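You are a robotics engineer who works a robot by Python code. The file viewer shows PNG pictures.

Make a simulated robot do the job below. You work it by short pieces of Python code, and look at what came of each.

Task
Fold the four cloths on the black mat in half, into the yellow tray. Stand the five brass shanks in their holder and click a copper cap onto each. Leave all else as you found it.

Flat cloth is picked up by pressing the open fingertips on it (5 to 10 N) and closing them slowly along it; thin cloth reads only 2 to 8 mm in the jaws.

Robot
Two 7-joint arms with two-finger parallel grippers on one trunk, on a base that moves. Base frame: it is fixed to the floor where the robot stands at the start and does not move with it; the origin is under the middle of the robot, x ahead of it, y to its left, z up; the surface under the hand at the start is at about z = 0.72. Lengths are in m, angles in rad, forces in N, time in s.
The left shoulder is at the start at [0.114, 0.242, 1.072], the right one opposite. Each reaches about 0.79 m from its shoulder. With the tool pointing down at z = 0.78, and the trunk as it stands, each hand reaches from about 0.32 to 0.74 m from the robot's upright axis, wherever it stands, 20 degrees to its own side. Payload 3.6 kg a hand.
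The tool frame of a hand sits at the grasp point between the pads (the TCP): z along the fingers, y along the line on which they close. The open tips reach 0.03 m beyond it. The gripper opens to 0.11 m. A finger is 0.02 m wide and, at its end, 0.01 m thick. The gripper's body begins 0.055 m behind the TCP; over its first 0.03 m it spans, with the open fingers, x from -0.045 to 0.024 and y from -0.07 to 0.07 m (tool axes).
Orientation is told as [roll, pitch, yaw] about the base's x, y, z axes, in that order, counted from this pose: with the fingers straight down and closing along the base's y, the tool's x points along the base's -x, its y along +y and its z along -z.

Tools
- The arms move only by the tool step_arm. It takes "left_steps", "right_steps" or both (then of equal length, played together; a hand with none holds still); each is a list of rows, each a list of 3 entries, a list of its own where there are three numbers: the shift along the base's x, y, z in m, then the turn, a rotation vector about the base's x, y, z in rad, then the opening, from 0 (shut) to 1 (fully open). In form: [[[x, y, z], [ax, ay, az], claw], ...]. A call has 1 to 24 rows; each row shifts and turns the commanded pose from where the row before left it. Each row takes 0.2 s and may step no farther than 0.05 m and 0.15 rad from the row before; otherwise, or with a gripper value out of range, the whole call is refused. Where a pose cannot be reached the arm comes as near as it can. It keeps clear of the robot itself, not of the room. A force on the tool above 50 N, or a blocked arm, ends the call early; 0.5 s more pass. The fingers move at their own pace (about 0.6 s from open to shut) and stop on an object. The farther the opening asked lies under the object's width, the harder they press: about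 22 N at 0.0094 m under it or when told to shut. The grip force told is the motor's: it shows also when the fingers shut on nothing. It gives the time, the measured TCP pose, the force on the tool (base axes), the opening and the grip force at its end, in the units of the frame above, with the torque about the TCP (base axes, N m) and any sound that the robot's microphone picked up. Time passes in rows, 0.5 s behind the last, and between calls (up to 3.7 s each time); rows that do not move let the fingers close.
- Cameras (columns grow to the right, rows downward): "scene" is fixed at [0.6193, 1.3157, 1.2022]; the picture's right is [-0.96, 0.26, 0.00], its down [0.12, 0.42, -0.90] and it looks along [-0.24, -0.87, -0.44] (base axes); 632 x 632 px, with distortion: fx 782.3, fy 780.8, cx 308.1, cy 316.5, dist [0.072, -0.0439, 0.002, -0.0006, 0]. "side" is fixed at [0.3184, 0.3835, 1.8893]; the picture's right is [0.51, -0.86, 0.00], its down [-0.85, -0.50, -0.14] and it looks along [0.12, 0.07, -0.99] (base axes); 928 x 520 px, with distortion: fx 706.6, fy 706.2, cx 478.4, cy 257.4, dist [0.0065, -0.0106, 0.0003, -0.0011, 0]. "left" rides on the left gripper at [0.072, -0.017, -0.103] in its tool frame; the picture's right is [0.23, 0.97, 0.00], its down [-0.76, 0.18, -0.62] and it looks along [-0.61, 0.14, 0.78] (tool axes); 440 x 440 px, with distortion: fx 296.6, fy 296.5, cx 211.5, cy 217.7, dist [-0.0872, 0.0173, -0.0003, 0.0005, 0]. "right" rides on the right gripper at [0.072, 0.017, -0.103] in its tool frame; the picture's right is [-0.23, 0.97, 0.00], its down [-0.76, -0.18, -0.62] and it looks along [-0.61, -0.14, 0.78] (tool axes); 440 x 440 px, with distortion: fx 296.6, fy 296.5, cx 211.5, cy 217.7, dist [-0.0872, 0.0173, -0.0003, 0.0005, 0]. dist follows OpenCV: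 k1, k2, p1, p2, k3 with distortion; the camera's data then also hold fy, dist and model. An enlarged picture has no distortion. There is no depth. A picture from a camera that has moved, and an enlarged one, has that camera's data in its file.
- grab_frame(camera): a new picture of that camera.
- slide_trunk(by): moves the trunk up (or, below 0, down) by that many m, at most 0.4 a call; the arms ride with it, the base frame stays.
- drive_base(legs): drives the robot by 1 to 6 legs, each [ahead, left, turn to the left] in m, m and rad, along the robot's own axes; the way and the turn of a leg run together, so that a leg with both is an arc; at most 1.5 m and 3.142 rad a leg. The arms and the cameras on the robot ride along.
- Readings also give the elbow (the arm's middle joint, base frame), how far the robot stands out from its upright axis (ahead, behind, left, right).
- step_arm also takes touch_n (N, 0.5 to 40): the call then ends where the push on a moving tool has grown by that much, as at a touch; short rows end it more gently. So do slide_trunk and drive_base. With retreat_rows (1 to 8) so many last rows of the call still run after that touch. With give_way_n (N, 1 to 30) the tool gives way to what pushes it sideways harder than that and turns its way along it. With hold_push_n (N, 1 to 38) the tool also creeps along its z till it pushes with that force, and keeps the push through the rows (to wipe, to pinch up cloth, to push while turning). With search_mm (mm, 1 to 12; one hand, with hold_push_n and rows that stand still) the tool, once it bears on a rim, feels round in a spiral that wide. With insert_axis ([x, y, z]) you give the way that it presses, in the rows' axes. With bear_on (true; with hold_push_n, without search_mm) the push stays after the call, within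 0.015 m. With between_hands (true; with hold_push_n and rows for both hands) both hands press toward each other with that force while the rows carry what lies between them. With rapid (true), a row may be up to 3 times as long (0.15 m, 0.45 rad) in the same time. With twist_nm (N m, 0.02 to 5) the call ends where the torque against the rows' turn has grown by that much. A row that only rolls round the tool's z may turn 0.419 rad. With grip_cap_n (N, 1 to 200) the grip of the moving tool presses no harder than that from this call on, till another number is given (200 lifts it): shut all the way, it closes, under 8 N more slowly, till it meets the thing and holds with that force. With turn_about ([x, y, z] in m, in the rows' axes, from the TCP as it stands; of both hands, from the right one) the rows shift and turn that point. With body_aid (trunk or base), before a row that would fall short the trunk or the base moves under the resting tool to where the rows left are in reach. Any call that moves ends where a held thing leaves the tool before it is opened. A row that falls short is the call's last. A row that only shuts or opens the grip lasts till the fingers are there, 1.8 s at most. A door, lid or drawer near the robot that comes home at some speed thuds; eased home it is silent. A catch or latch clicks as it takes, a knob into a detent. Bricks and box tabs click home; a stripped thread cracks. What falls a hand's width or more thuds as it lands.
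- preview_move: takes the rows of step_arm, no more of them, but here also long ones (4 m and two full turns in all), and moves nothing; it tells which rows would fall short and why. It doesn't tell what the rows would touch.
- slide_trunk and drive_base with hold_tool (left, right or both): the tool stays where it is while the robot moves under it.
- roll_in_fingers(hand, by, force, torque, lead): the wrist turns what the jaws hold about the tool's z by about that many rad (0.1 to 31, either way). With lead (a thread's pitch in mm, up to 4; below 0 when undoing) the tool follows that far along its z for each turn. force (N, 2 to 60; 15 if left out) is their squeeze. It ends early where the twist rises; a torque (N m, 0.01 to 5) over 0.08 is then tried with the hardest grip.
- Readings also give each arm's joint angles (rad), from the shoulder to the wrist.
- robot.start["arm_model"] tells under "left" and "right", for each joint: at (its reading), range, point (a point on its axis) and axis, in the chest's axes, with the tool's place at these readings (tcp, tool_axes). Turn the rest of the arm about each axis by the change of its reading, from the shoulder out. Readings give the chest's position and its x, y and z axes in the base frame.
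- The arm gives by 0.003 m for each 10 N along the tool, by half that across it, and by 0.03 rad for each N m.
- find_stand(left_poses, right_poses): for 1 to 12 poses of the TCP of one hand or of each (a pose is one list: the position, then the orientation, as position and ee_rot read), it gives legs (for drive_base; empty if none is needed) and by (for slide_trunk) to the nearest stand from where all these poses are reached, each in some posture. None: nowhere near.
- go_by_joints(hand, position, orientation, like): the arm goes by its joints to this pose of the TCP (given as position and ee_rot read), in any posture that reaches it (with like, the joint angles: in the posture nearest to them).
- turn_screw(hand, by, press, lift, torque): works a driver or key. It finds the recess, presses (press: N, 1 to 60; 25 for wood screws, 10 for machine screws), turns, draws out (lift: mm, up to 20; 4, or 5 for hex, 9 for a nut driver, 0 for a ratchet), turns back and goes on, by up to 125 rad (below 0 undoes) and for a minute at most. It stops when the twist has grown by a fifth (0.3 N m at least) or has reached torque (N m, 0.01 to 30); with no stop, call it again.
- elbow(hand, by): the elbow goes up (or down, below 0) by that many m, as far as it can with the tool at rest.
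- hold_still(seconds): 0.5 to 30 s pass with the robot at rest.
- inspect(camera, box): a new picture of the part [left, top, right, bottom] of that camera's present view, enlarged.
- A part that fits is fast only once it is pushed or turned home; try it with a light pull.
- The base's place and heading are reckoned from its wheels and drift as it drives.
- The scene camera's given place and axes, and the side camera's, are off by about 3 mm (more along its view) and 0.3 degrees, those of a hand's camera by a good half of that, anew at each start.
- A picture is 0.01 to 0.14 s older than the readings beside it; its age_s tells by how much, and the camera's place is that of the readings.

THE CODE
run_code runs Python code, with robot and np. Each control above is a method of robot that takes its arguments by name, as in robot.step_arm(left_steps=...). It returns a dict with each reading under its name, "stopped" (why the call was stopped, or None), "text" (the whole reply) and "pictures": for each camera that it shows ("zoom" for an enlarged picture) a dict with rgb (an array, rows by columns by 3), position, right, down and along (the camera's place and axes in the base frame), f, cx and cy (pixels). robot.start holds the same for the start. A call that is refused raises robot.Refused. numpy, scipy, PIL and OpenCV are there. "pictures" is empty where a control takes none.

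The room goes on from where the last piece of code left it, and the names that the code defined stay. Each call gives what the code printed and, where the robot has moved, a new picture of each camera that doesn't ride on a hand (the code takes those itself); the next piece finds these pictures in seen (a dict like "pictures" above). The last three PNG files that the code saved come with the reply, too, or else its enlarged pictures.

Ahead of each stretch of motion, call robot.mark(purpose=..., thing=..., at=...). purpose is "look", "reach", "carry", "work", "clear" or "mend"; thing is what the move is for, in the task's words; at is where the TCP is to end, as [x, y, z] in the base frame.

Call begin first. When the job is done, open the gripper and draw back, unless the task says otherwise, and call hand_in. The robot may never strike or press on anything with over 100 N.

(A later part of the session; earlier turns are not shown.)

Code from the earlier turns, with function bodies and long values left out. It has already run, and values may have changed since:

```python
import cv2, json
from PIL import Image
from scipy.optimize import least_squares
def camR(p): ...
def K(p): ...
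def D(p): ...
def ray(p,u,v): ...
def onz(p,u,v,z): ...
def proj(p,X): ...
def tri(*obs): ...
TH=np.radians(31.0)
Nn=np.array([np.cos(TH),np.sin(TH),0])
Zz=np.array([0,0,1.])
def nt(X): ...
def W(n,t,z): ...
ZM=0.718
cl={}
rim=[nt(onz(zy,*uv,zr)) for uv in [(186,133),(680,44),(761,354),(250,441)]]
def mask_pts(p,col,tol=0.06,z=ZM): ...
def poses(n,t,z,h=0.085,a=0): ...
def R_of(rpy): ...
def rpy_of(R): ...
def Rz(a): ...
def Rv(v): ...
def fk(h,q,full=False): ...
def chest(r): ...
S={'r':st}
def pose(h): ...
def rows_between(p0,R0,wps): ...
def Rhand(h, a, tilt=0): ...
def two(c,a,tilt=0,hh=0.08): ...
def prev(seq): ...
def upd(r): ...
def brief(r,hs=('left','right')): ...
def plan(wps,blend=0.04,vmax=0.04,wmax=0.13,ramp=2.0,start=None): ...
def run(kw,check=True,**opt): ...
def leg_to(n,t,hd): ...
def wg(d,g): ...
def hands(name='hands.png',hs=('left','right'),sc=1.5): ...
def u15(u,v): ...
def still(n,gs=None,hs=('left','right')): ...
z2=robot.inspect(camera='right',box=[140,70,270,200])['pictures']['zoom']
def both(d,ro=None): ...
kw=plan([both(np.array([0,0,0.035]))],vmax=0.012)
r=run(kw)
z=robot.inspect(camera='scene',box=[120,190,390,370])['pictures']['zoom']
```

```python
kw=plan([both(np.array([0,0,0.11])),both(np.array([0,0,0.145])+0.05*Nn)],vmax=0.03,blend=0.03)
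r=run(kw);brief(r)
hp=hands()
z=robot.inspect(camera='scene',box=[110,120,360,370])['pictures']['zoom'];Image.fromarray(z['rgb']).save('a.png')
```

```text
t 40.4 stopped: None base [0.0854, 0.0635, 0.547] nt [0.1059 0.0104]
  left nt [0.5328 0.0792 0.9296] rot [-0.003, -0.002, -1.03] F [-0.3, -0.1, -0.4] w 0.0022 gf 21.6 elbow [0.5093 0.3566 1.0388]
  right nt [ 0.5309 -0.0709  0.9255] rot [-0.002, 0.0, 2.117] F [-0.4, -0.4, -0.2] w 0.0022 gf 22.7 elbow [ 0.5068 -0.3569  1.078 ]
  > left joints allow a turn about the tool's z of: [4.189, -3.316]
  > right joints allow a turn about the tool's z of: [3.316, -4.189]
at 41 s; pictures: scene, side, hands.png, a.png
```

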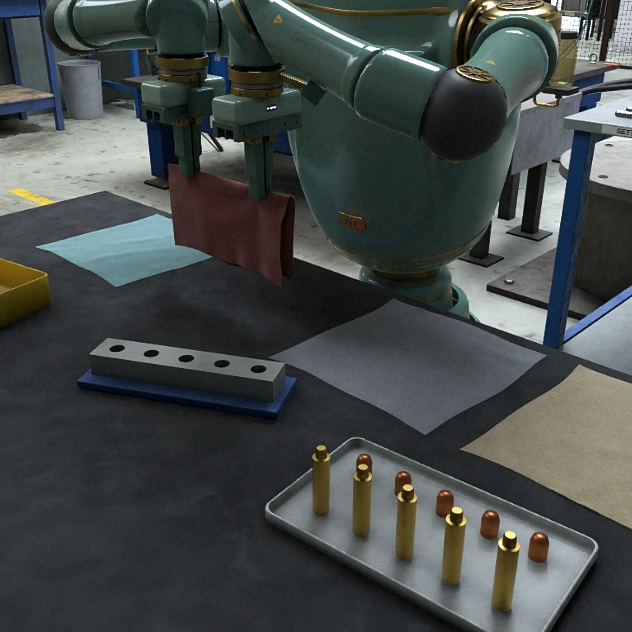

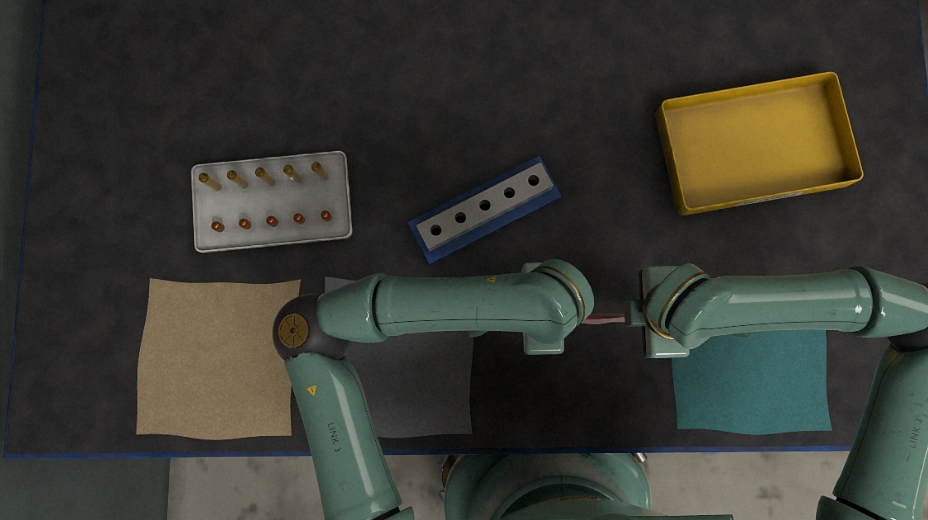

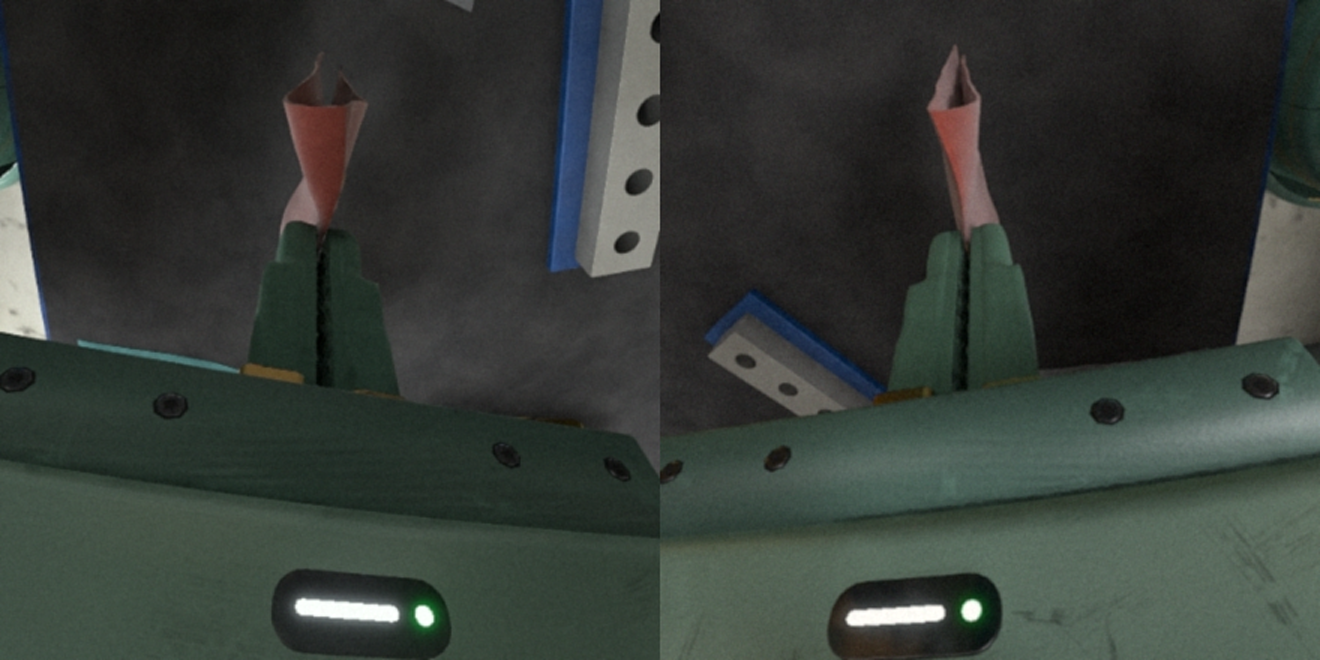

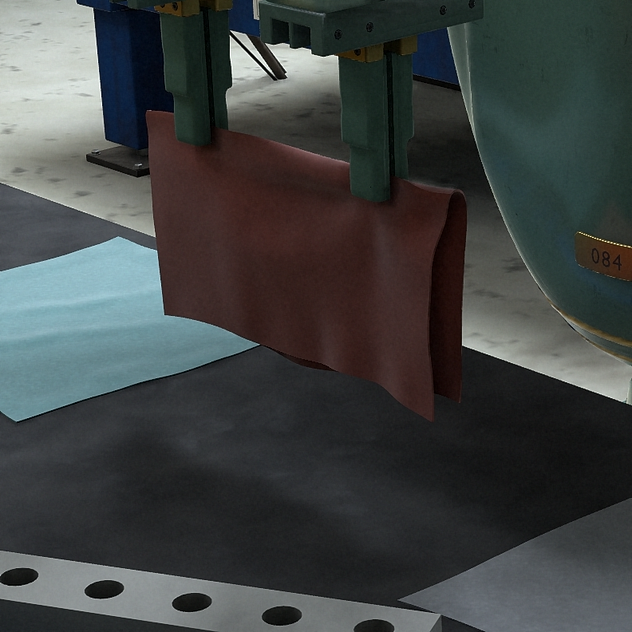

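```python
def onn(p,u,v,n):
    o,d=ray(p,u,v); return o+d*(n-o@Nn)/(d@Nn)
print('bottom corners',nt(onn(z,433,421,0.538)),nt(onn(z,164,315,0.533)),'top',nt(onn(z,457,190,0.533)),nt(onn(z,148,111,0.533)),'tip',nt(onn(z,390,202,0.535)))
TA=TH+np.radians(9.6); Ss=np.array([np.cos(TA),np.sin(TA),0]); Ll=np.array([-np.sin(TA),np.cos(TA),0])
TC=W(0.828,-0.307,0)
OFF={'left':W(0.001,-0.005,0.005),'right':W(0.002,-0.002,0.0)}
def traypose(s,ztip,tilt,g=0,l=0,hh=0.075):
    d=two(TC+s*Ss+l*Ll+ztip*Zz,TA,tilt,hh); return {h:(p-0.03*R[:,2]+OFF[h],R,g) for h,(p,R) in d.items()}
OFF={'left':W(0.0015,-0.003,0.005),'right':W(0.0015,-0.003,0.0)}
robot.mark(purpose='carry',thing='red cloth',at=list(traypose(-0.048,0.735,0.26)['left'][0]))
r=upd(robot.drive_base(legs=[leg_to(0.11,-0.285,TH)]));brief(r)
kw=plan([traypose(0.03,0.897,0.55),traypose(0.062,0.865,0.6)],vmax=0.035,blend=0.03);print(len(kw['left_steps']))
r=run(kw);brief(r)
hp=hands()
z=robot.inspect(camera='side',box=[640,40,920,240])['pictures']['zoom'];Image.fromarray(z['rgb']).save('a.png')
```

```text
bottom corners [0.538  0.1204 0.7802] [ 0.533  -0.117   0.7767] top [0.533  0.135  0.9087] [ 0.533  -0.1169  0.9024] tip [0.535  0.0881 0.8927]
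t 43.2 stopped: None base [0.2345, -0.1884, 0.544] nt [ 0.104  -0.2823]
  left nt [ 0.5371 -0.2159  0.9295] rot [-0.003, -0.004, -1.038] F [0.2, -0.1, -0.2] w 0.0022 gf 21.4 elbow [0.517  0.0606 1.039 ]
  right nt [ 0.5337 -0.366   0.9249] rot [-0.002, 0.002, 2.108] F [-0.8, 0.1, -0.1] w 0.0022 gf 22.3 elbow [ 0.507  -0.6534  1.0779]
13
t 46.9 stopped: None base [0.2343, -0.188, 0.544] nt [ 0.104  -0.2818]
  left nt [ 0.8606 -0.2302  0.8948] rot [0.599, 0.0, -0.862] F [-0.6, 0.1, -1.6] w 0.0022 gf 21.4 elbow [ 0.5267 -0.0748  1.0078]
  right nt [ 0.8865 -0.3774  0.8897] rot [-0.6, 0.002, 2.281] F [-0.5, 0.0, -0.5] w 0.0022 gf 22.0 elbow [ 0.5295 -0.5362  1.0141]
  > left joints allow a turn about the tool's z of: [2.793, -3.491]
  > right joints allow a turn about the tool's z of: [3.84, -2.269]
at 47 s; pictures: scene, side, hands.png, a.png
```

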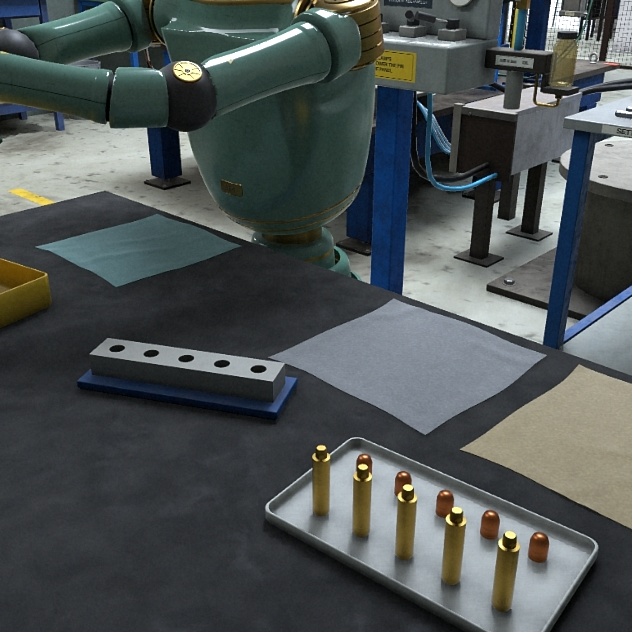

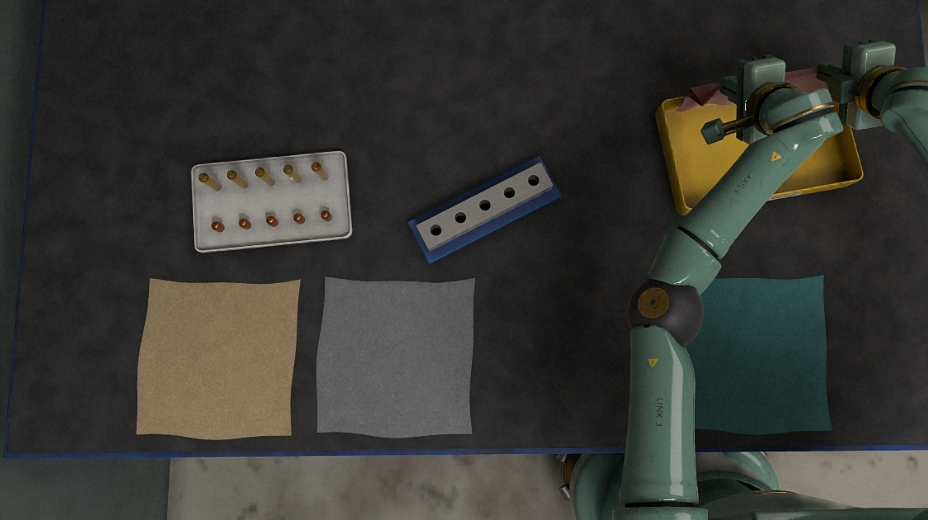

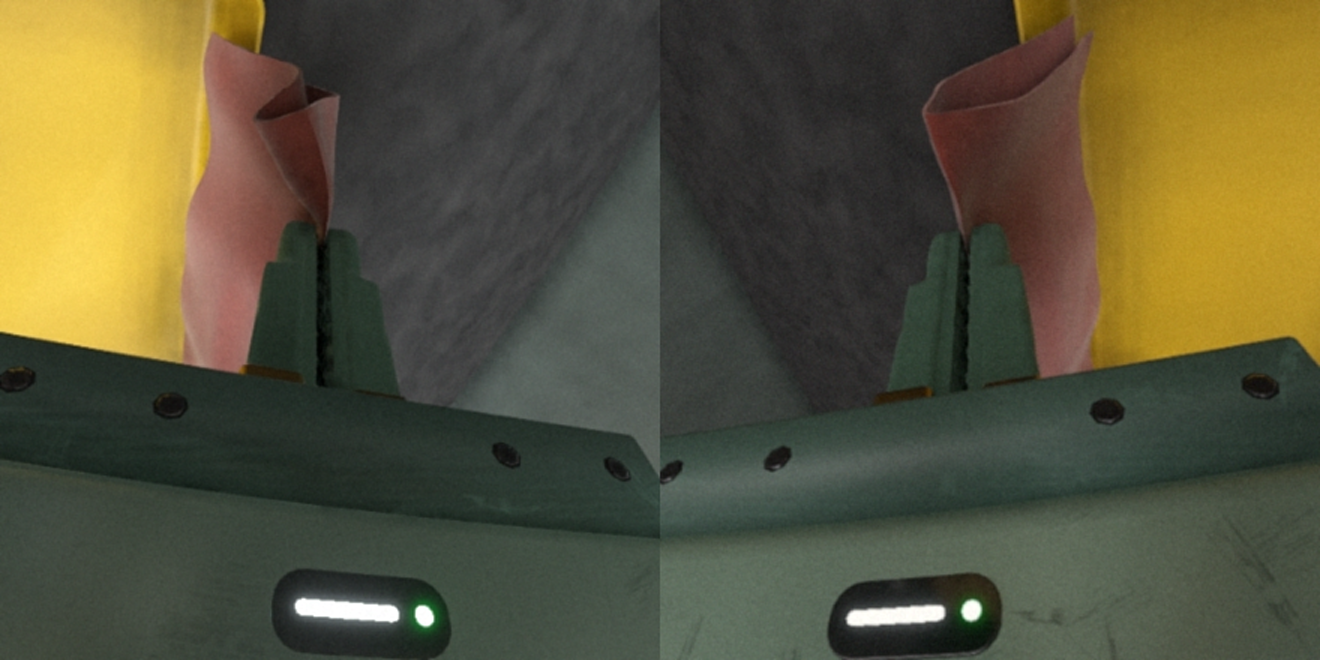

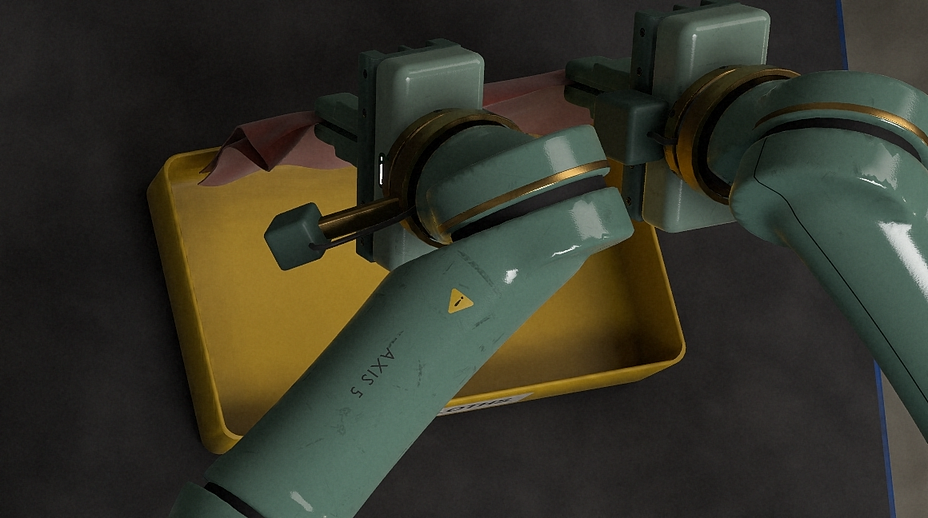

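```python
def sl(X): X=np.array(X)-TC; return np.array([X@Ss,X@Ll,X[2]])
def overlay(p,name,hs=('left','right'),extra=()):
    im=p['rgb'].copy()
    for h in hs:
        P,R=pose(h);w=S['r'][h+'_width']
        pts=[P+R@[0.01*sx,sy*(w/2+0.01),0.03] for sy in(-1,1) for sx in(-1,1)]
        for u,v in proj(p,pts): cv2.circle(im,(int(round(u)),int(round(v))),2,(0,255,255),-1)
    for X in extra:
        u,v=proj(p,X)[0]; cv2.circle(im,(int(round(u)),int(round(v))),2,(255,0,255),-1)
    Image.fromarray(im).save(name)
z=robot.inspect(camera='side',box=[670,50,850,130])['pictures']['zoom'];overlay(z,'a.png')
print('far rim (told frame)',sl(onz(hp['left'],*u15(263,30),0.767+0.005)),sl(onz(hp['right'],*u15(356,15),0.767)))
print('floor edge',sl(onz(hp['left'],*u15(205,20),0.726)),sl(onz(hp['left'],*u15(178,300),0.726)),sl(onz(hp['right'],*u15(425,20),0.721)))
print([sl(W(*q)) for q in rim])
print('offsets',sl(TC+OFF['left']),sl(TC+OFF['right']))
```

```text
far rim (told frame) [0.0848 0.1227 0.772 ] [ 0.0925 -0.1385  0.767 ]
floor edge [0.0773 0.118  0.726 ] [ 0.0724 -0.0563  0.726 ] [ 0.081  -0.1272  0.721 ]
[array([0.0919, 0.1464, 0.7649]), array([ 0.0941, -0.1479,  0.7649]), array([-0.094 , -0.1472,  0.7649]), array([-0.0921,  0.1497,  0.7649])]
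offsets [ 0.001  -0.0032  0.005 ] [ 0.001  -0.0032  0.    ]
at 47 s; pictures: a.png
```

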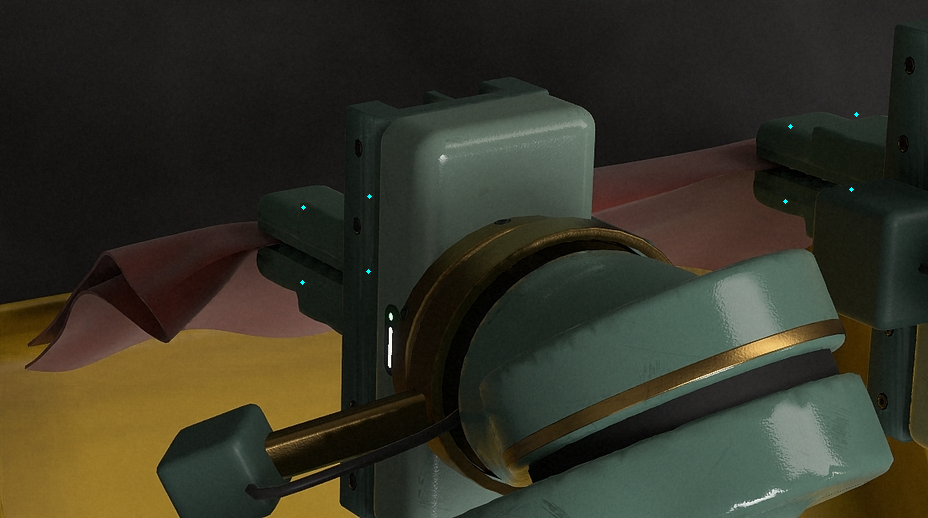

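```python
OFF={'left':W(-0.004,-0.010,0.005),'right':W(-0.002,-0.010,0.0)}
def laydown(dz=0,s_end=-0.048):
    return [traypose(0.062,0.833+dz,0.6),traypose(0.038,0.819+dz,0.58),traypose(-0.02,0.765+dz,0.42),traypose(s_end,0.736+dz,0.26)]
robot.mark(purpose='carry',thing='red cloth',at=list(laydown()[-1]['left'][0]))
kw=plan(laydown(),vmax=0.016,blend=0.012);print(len(kw['left_steps']))
r=run(kw);brief(r)
hp=hands()
z=robot.inspect(camera='side',box=[640,40,920,240])['pictures']['zoom'];overlay(z,'a.png')
```

```text
13
t 50.8 stopped: None base [0.2343, -0.188, 0.544] nt [ 0.104  -0.2818]
  left nt [ 0.7565 -0.2521  0.7698] rot [0.266, 0.0, -0.866] F [0.2, 0.3, -0.6] w 0.0022 gf 21.0 elbow [ 0.5005 -0.0581  0.929 ]
  right nt [ 0.7831 -0.4002  0.7649] rot [-0.26, -0.003, 2.276] F [-0.5, 0.0, -0.3] w 0.0022 gf 22.2 elbow [ 0.503  -0.5824  0.9458]
  > left joints allow a turn about the tool's z of: [2.967, -3.316]
  > right joints allow a turn about the tool's z of: [3.491, -2.443]
at 51 s; pictures: scene, side, hands.png, a.png
```

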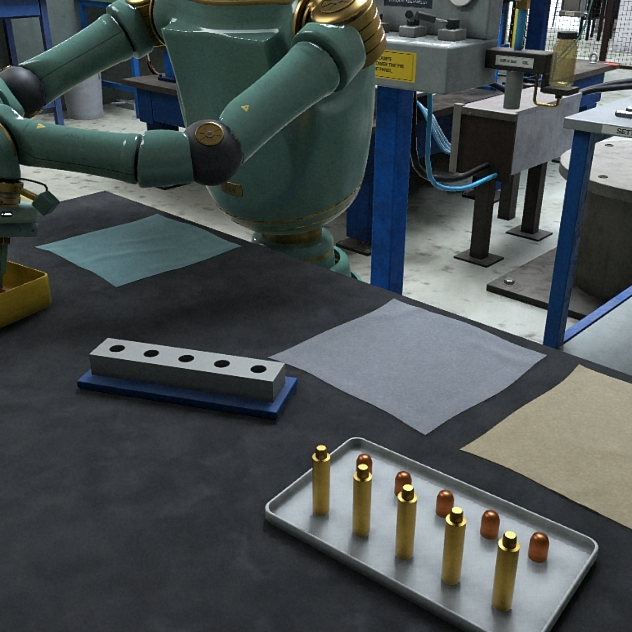

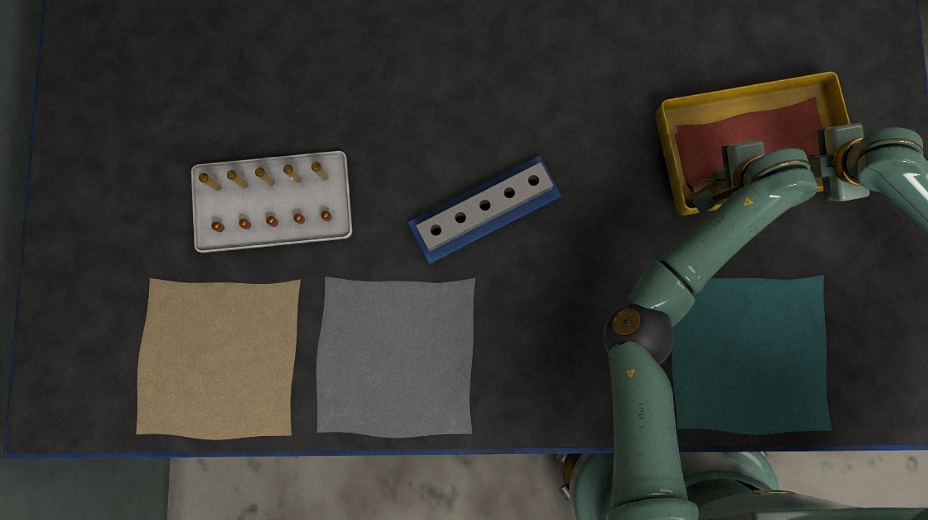

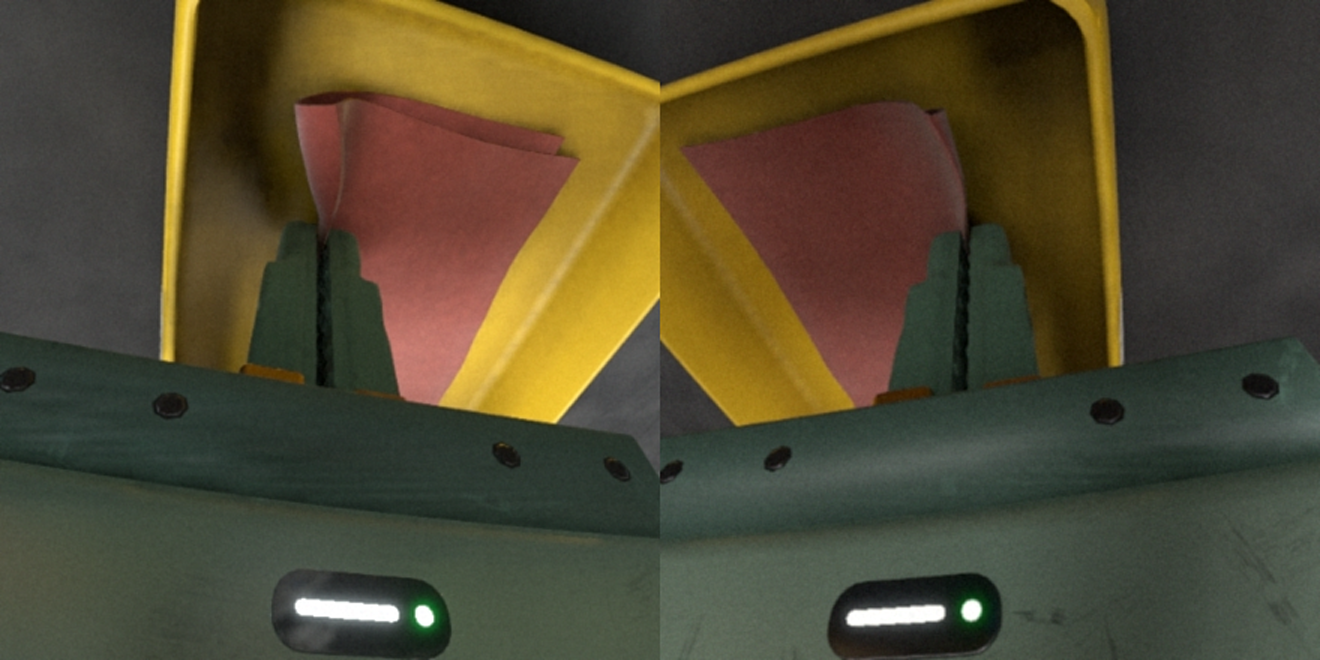

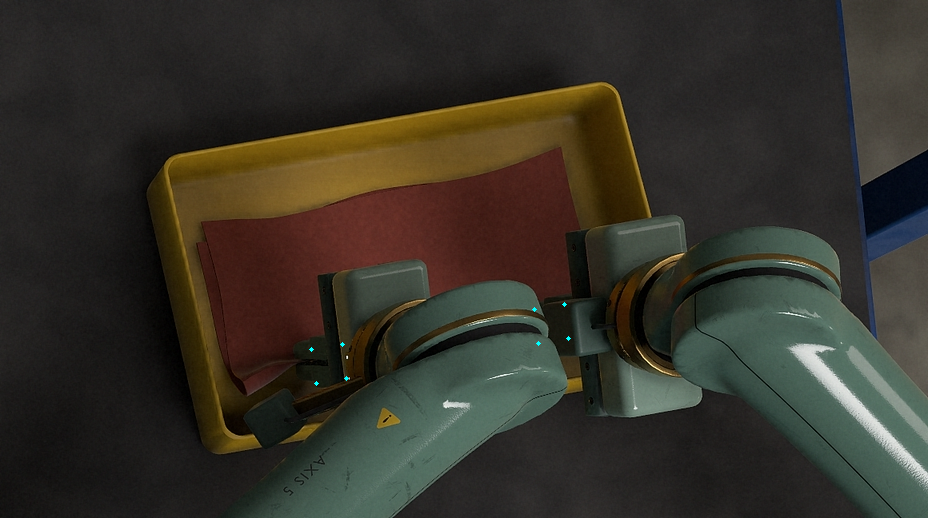

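```python
def clothpose(tc,z,g=0.37,nL=0.4835,nR=0.4805,off=None):
    off=off or OFF
    return {'left':(W(nL,tc+0.075,z)+off['left'],Rhand('left',TH),g),'right':(W(nR,tc-0.075,z)+off['right'],Rhand('right',TH),g)}
def release(dz=0,s_end=-0.048):
    robot.mark(purpose='clear',thing=S['thing'],at=list(traypose(s_end,0.81,0.2)['left'][0]))
    kw=plan([traypose(s_end-0.006,0.752+dz,0.24,0.15),traypose(s_end-0.008,0.785+dz,0.2,0.15)],vmax=0.014,blend=0.008,ramp=1)
    for k in kw: kw[k]=[[[0,0,0],[0,0,0],0.15]]+[[a,b,0.15] for a,b,c in kw[k]]
    return run(kw)
S['thing']='red cloth'
r=release();brief(r)
hp=hands('b.png')
```

```text
t 52.6 stopped: None base [0.2343, -0.188, 0.544] nt [ 0.104  -0.2818]
  left nt [ 0.7506 -0.2535  0.8198] rot [0.197, -0.002, -0.862] F [-0.1, -0.2, -1.0] w 0.0163 gf 0.1 elbow [ 0.5108 -0.0607  0.95  ]
  right nt [ 0.7772 -0.4013  0.8147] rot [-0.2, 0.0, 2.281] F [-0.3, 0.3, 0.0] w 0.0163 gf 0.1 elbow [ 0.5122 -0.5842  0.971 ]
  > left joints allow a turn about the tool's z of: [3.142, -3.142]
  > right joints allow a turn about the tool's z of: [3.316, -2.618]
at 53 s; pictures: scene, side, b.png
```

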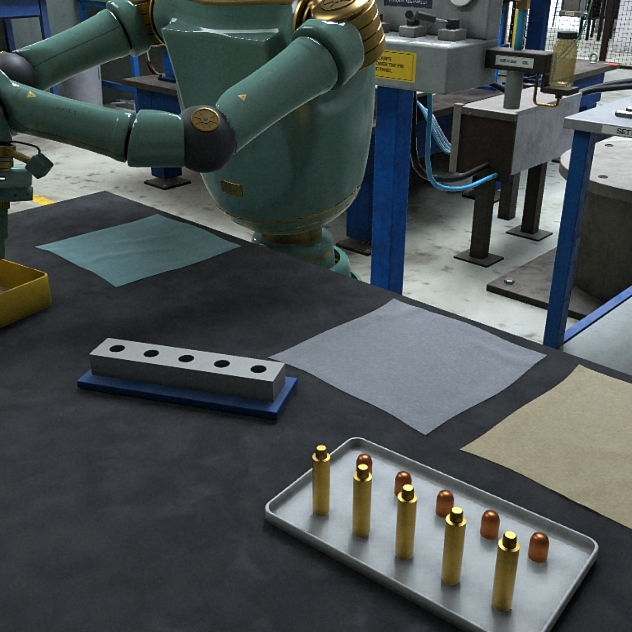

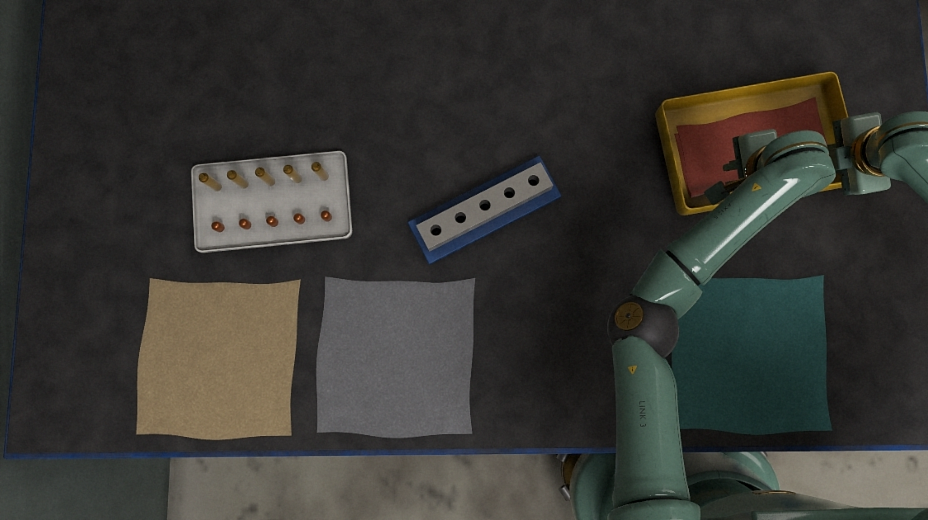

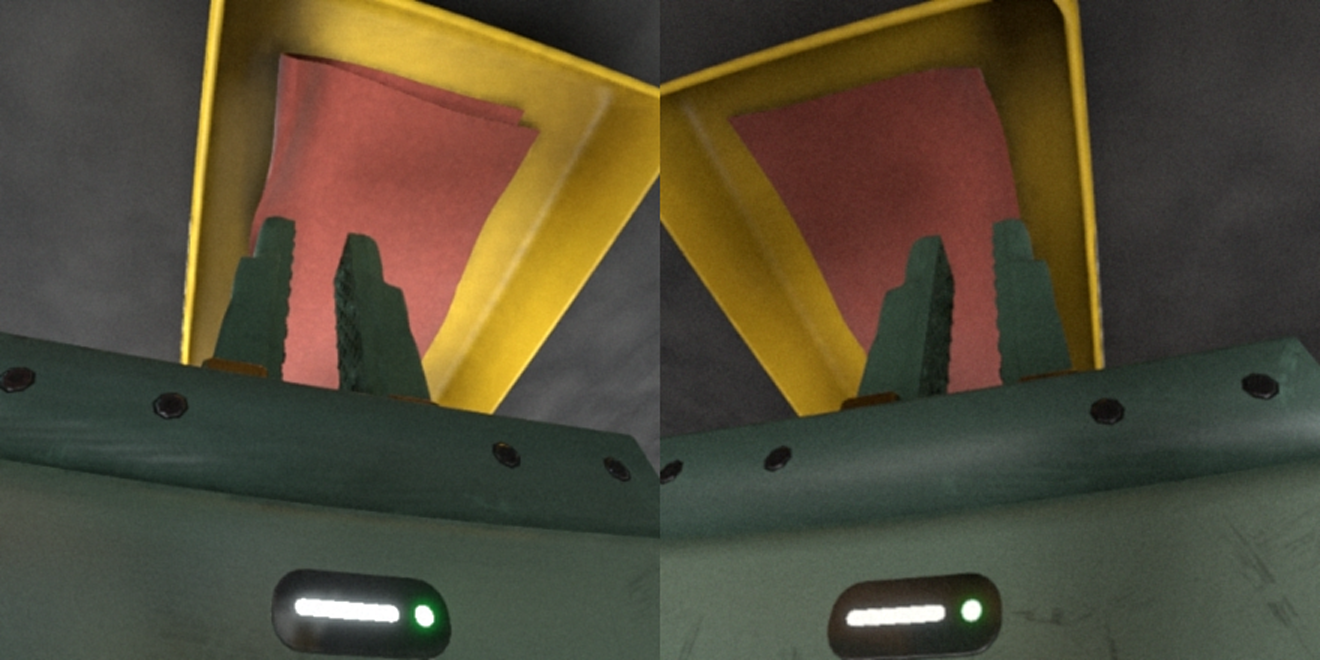

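```python
S['thing']='teal cloth'
robot.mark(purpose='reach',thing=S['thing'],at=list(clothpose(-0.283,0.748)['left'][0]))
kw=plan([traypose(-0.09,0.815,0.15,0.2),clothpose(-0.283,0.84),clothpose(-0.283,0.815)],blend=0.04);print(len(kw['left_steps']))
r=run(kw);brief(r)
hp=hands()
z=robot.inspect(camera='side',box=[640,55,880,235])['pictures']['zoom'];Image.fromarray(z['rgb']).save('a.png')
```

```text
11
t 55.3 stopped: None base [0.2343, -0.188, 0.544] nt [ 0.104  -0.2818]
  left nt [ 0.4795 -0.2178  0.8196] rot [0.0, 0.004, -1.023] F [0.2, 0.2, -0.9] w 0.0411 gf 0.1 elbow [0.4847 0.0611 0.934 ]
  right nt [ 0.4788 -0.3682  0.8159] rot [0.0, 0.002, 2.112] F [-0.2, 0.0, 0.3] w 0.0411 gf 0.0 elbow [ 0.4922 -0.6563  0.9881]
  > left joints allow a turn about the tool's z of: [4.189, -2.269]
  > right joints allow a turn about the tool's z of: [2.269, -4.189]
at 55 s; pictures: scene, side, hands.png, a.png
```

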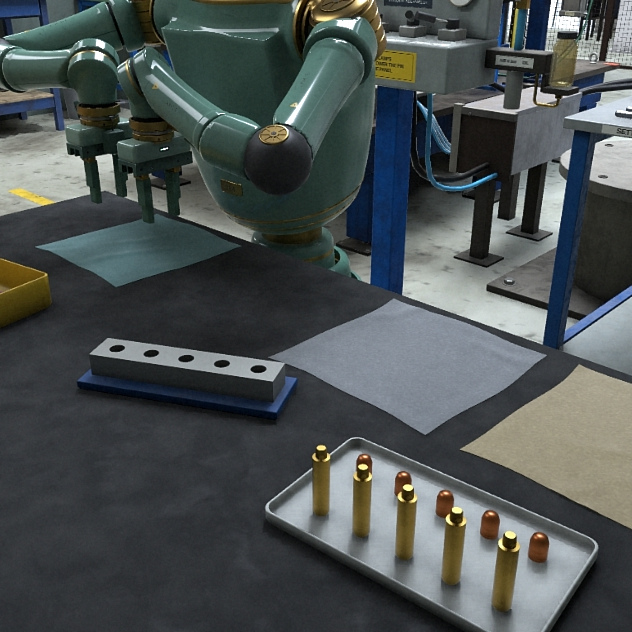

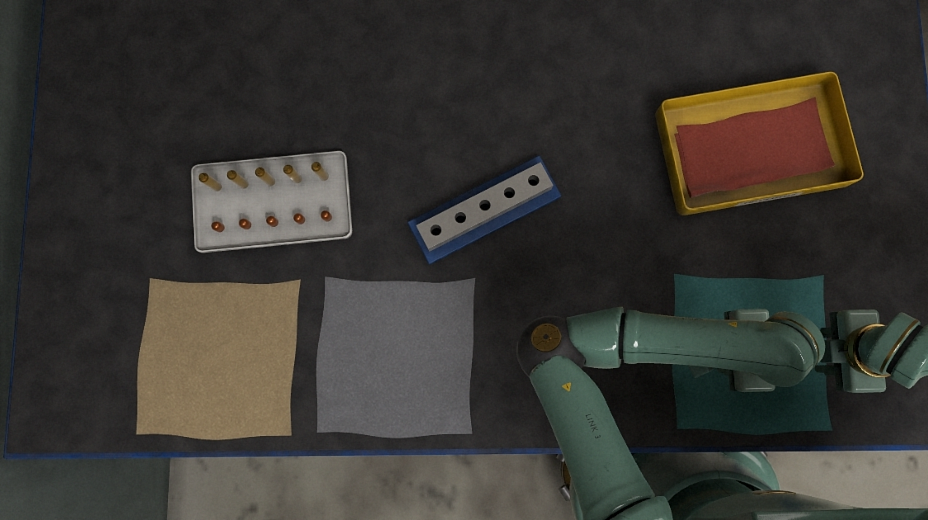

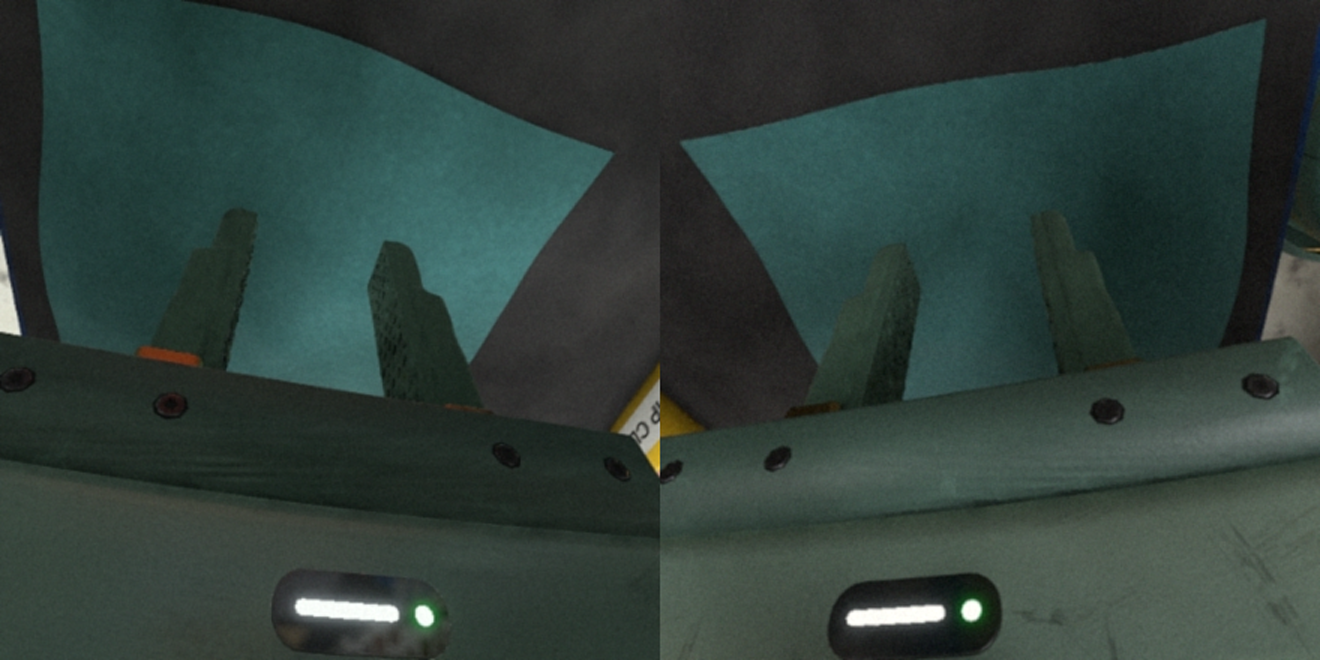

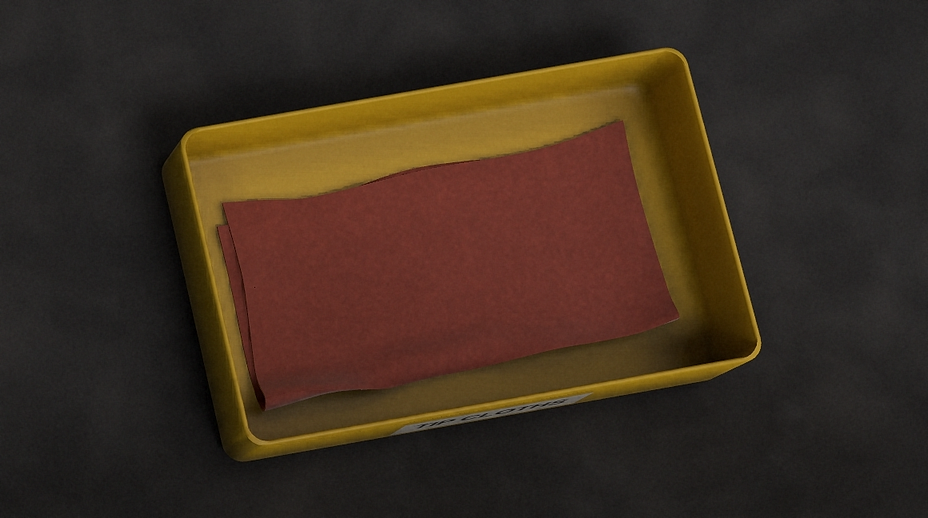

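```python
from scipy.ndimage import map_coordinates, gaussian_filter
def outline(p,seed=(260,460)):
    im=cv2.GaussianBlur(p['rgb'].astype(np.float32),(0,0),1.2);g=im.sum(2);th=(g[seed[0]-20:seed[0]+20,seed[1]-20:seed[1]+20].mean()+np.percentile(g,15))/2
    n_,lab=cv2.connectedComponents((g>th).astype(np.uint8));m=(lab==lab[seed]).astype(np.uint8)
    c=max(cv2.findContours(m,cv2.RETR_EXTERNAL,cv2.CHAIN_APPROX_NONE)[0],key=cv2.contourArea)[:,0]
    return np.array([onz(p,u,v,ZM) for u,v in c[::6]])
TPL={}
for name,box in dict(grey=[300,260,490,450],tan=[120,260,320,450]).items():
    cl[name]=robot.inspect(camera='side',box=box)['pictures']['zoom']
for name in ('teal','grey','tan'):
    TPL[name]=outline(cl[name]);M=cv2.moments(nt(TPL[name])[:,:2].astype(np.float32));print(name,M['m00'],M['m10']/M['m00'],M['m01']/M['m00'],nt(TPL[name]).min(0),nt(TPL[name]).max(0))
def gripmask(h,uv):
    u,v=uv[:,0]*1.5,uv[:,1]*1.5
    if h=='right': u=660-u-20
    return (v>325+0.15*u)|((u>120)&(u<480)&(v>195))|(u<8)|(u>640)|(v<8)
def fit_cloth(h,p,T,off0):
    off=np.array(off0,float);g=gaussian_filter(p['rgb'].astype(float).sum(2),1.0)
    tg=np.roll(T,-2,0)-np.roll(T,2,0);nm=np.c_[tg[:,1],-tg[:,0],0*tg[:,0]];nm/=np.linalg.norm(nm,axis=1)[:,None]
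    nm*=np.sign(((T-T.mean(0))*nm).sum(1))[:,None]
    for rng in (0.014,0.008,0.004):
        ds=np.linspace(-rng,rng,81);X=T+off;ok=~gripmask(h,proj(p,X+rng*nm))&~gripmask(h,proj(p,X-rng*nm))
        ok&=((X-p['position'])@p['along']/np.linalg.norm(X-p['position'],axis=1))>0.6
        res=[]
        for x,n_ in zip(X[ok],nm[ok]):
            uv=proj(p,x+ds[:,None]*n_);pr=map_coordinates(g,[uv[:,1],uv[:,0]],order=1);res.append(ds[np.argmin(np.gradient(gaussian_filter(pr,2)))])
        res=np.array(res);A=nm[ok][:,:2]
        s=least_squares(lambda d:A@d-res,[0,0],loss='soft_l1',f_scale=0.001);off[:2]+=s.x
    print(h,'off nt',nt(off),'pts',ok.sum(),'rms mm',(1000*np.median(abs(s.fun))).round(2));return off
offc={h:fit_cloth(h,hp[h],TPL['teal'],OFF[h]) for h in hp}
```

```text
teal 0.06213893535149384 0.4779581805316502 -0.2821765828212935 [ 0.3483 -0.4131  0.718 ] [ 0.6103 -0.1528  0.718 ]
grey 0.06230857574284099 0.47851613827039485 0.30064787848438457 [0.3487 0.1695 0.718 ] [0.611  0.4303 0.718 ]
tan 0.06237535670881167 0.47888506204301845 0.5916667816374869 [0.3489 0.4601 0.718 ] [0.6114 0.7215 0.718 ]
left off nt [-0.0024 -0.0054  0.005 ] pts 125 rms mm 0.55
right off nt [ 0.0013 -0.0048  0.    ] pts 152 rms mm 0.85
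at 55 s; pictures: 105_zoom.png, 106_zoom.png
```

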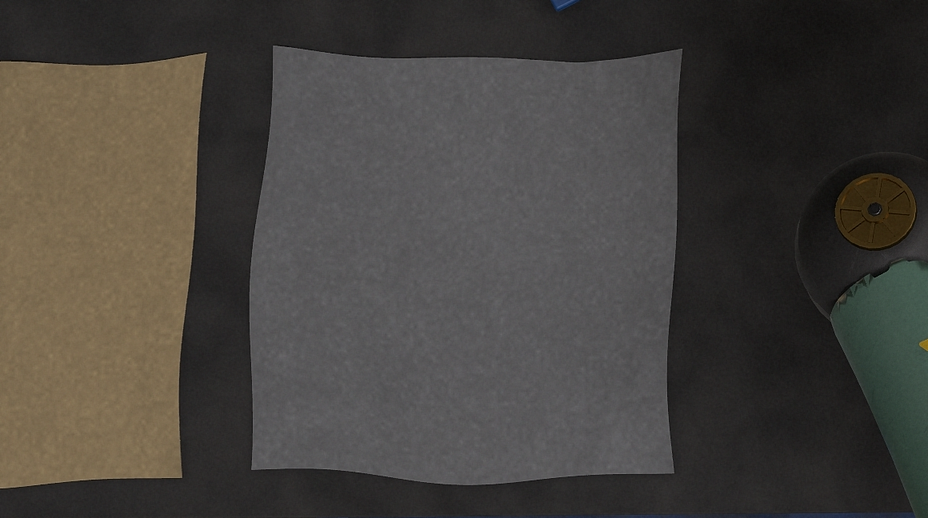

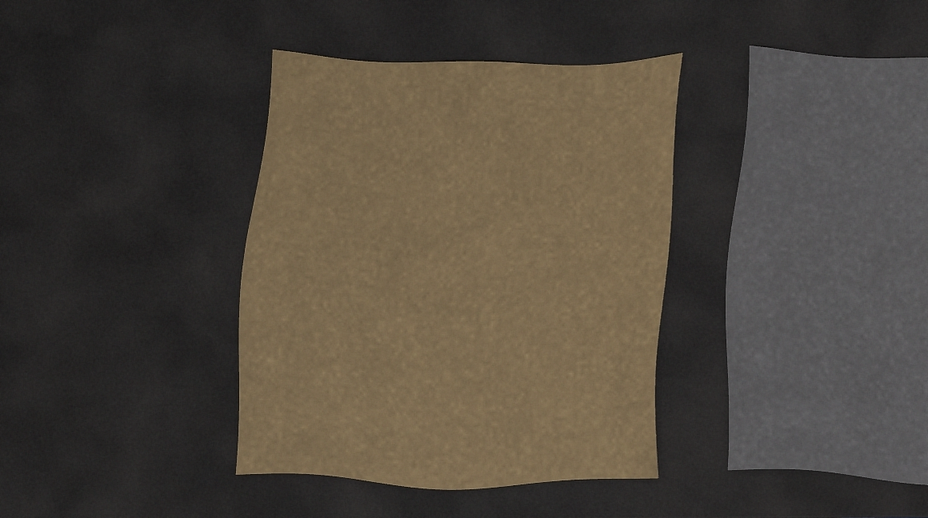

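```python
def pinch(tc,off):
    tg=clothpose(tc,0.7525,0.37,0.481,0.479,off)
    robot.mark(purpose='reach',thing=S['thing'],at=list(tg['left'][0]))
    r=run(plan([tg],vmax=0.028));brief(r)
    robot.mark(purpose='work',thing=S['thing'],at=list(tg['left'][0]-0.004*Zz))
    gs=[0.37]*5+[0.26,0.14,0,0]
    r=run(still(len(gs),gs),check=False,hold_push_n=7);brief(r);return r
r=pinch(-0.282,offc)
hp=hands()
z=robot.inspect(camera='scene',box=[20,130,260,310])['pictures']['zoom'];Image.fromarray(z['rgb']).save('a.png')
```

```text
t 56.8 stopped: None base [0.2343, -0.188, 0.544] nt [ 0.104  -0.2818]
  left nt [ 0.4778 -0.2119  0.758 ] rot [-0.004, 0.0, -1.03] F [0.4, -0.1, -0.5] w 0.0411 gf 0.1 elbow [0.4434 0.0661 0.8768]
  right nt [ 0.4802 -0.3612  0.7524] rot [0.0, 0.004, 2.116] F [-0.5, -0.4, 0.1] w 0.0411 gf 0.0 elbow [ 0.4741 -0.6497  0.9359]
  > left joints allow a turn about the tool's z of: [4.014, -2.269]
  > right joints allow a turn about the tool's z of: [2.269, -3.84]
t 64.3 stopped: None base [0.2343, -0.188, 0.544] nt [ 0.104  -0.2818]
  left nt [ 0.4779 -0.2129  0.7531] rot [-0.002, -0.005, -1.034] F [1.4, -0.2, 7.7] w 0.0056 gf 3.2 elbow [0.4402 0.0668 0.8729]
  right nt [ 0.48   -0.3614  0.7479] rot [0.002, -0.003, 2.114] F [-0.1, 1.2, 6.2] w 0.0085 gf 21.8 elbow [ 0.4715 -0.6519  0.933 ]
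  > left joints allow a turn about the tool's z of: [4.014, -2.269]
  > right joints allow a turn about the tool's z of: [2.269, -4.014]
at 64 s; pictures: scene, side, hands.png, a.png
```

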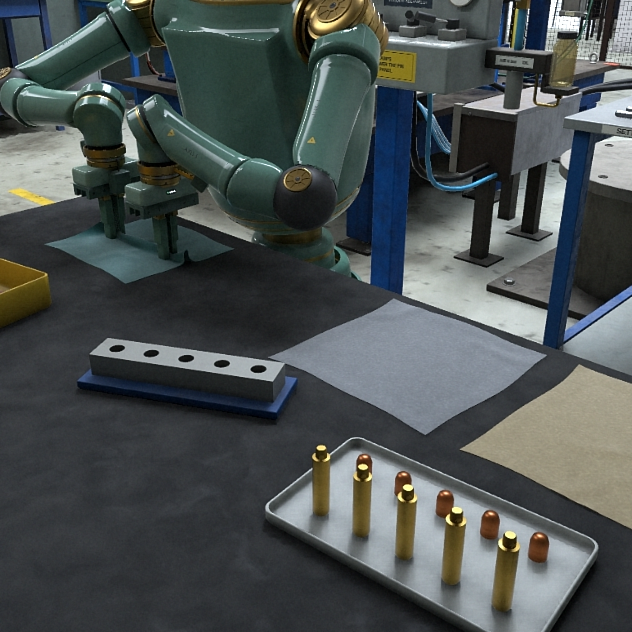

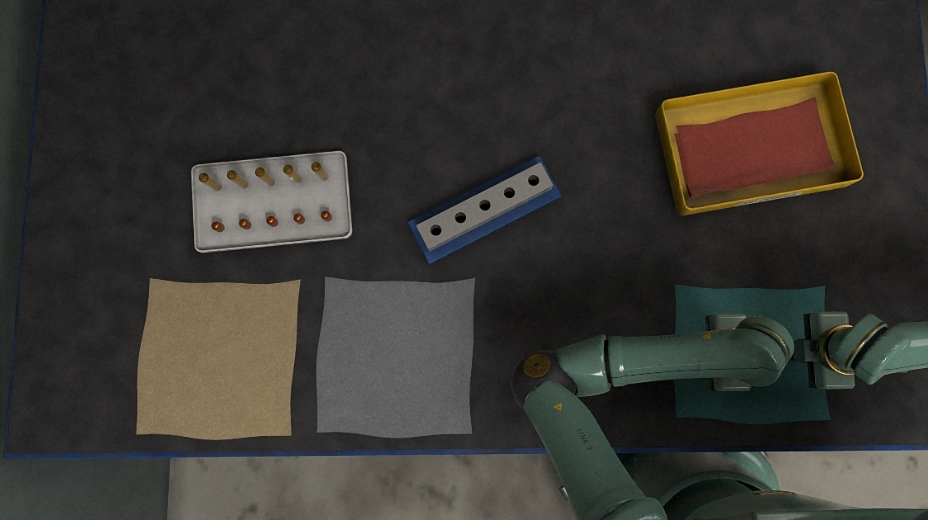

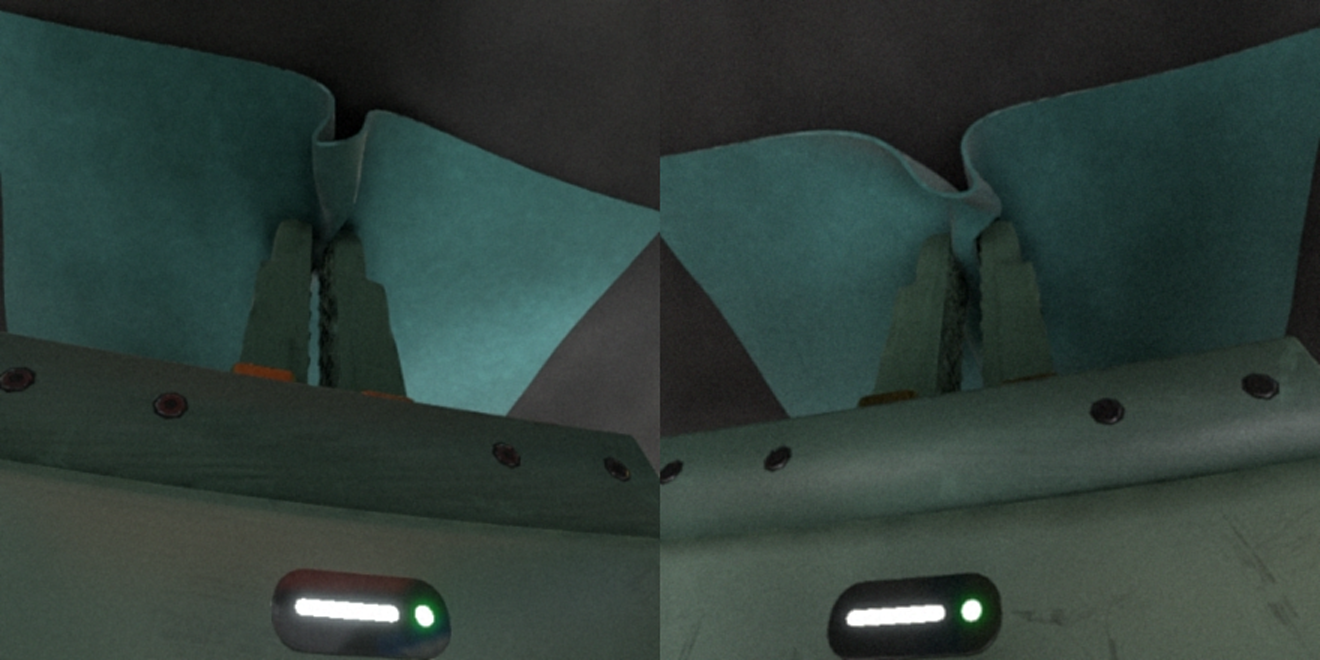

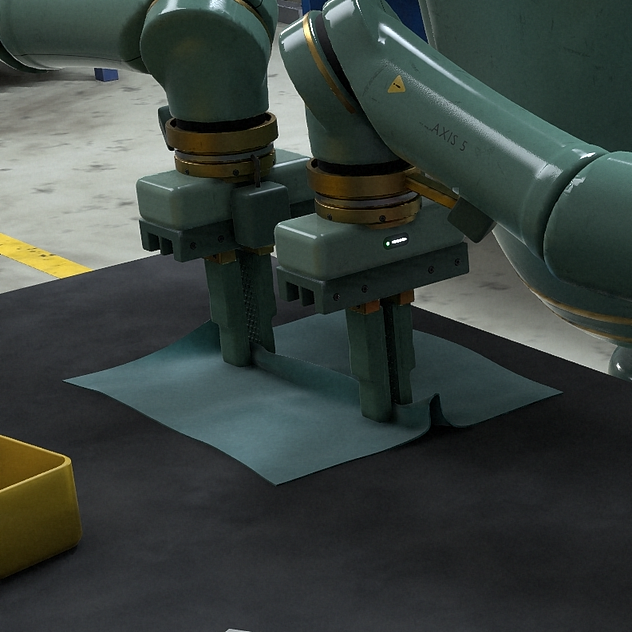

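```python
def lift(fwd=0.05):
    robot.mark(purpose='work',thing=S['thing'],at=list(pose('left')[0]+0.18*Zz+fwd*Nn))
    kw=plan([both(0.14*Zz),both(0.18*Zz+fwd*Nn)],vmax=0.03,blend=0.03,ramp=4)
    r=run(kw);brief(r);return r
r=lift()
hp=hands()
z=robot.inspect(camera='scene',box=[0,70,240,310])['pictures']['zoom'];Image.fromarray(z['rgb']).save('a.png')
```

```text
t 66.9 stopped: None base [0.2343, -0.188, 0.544] nt [ 0.104  -0.2818]
  left nt [ 0.5284 -0.2124  0.9305] rot [-0.003, -0.002, -1.037] F [-0.1, 0.0, -0.6] w 0.0022 gf 22.3 elbow [0.5157 0.0658 1.0402]
  right nt [ 0.5296 -0.3618  0.9248] rot [-0.002, -0.002, 2.108] F [-0.6, -0.5, 0.0] w 0.0085 gf 22.2 elbow [ 0.5092 -0.6476  1.074 ]
  > left joints allow a turn about the tool's z of: [4.189, -3.316]
  > right joints allow a turn about the tool's z of: [3.491, -4.189]
at 67 s; pictures: scene, side, hands.png, a.png
```

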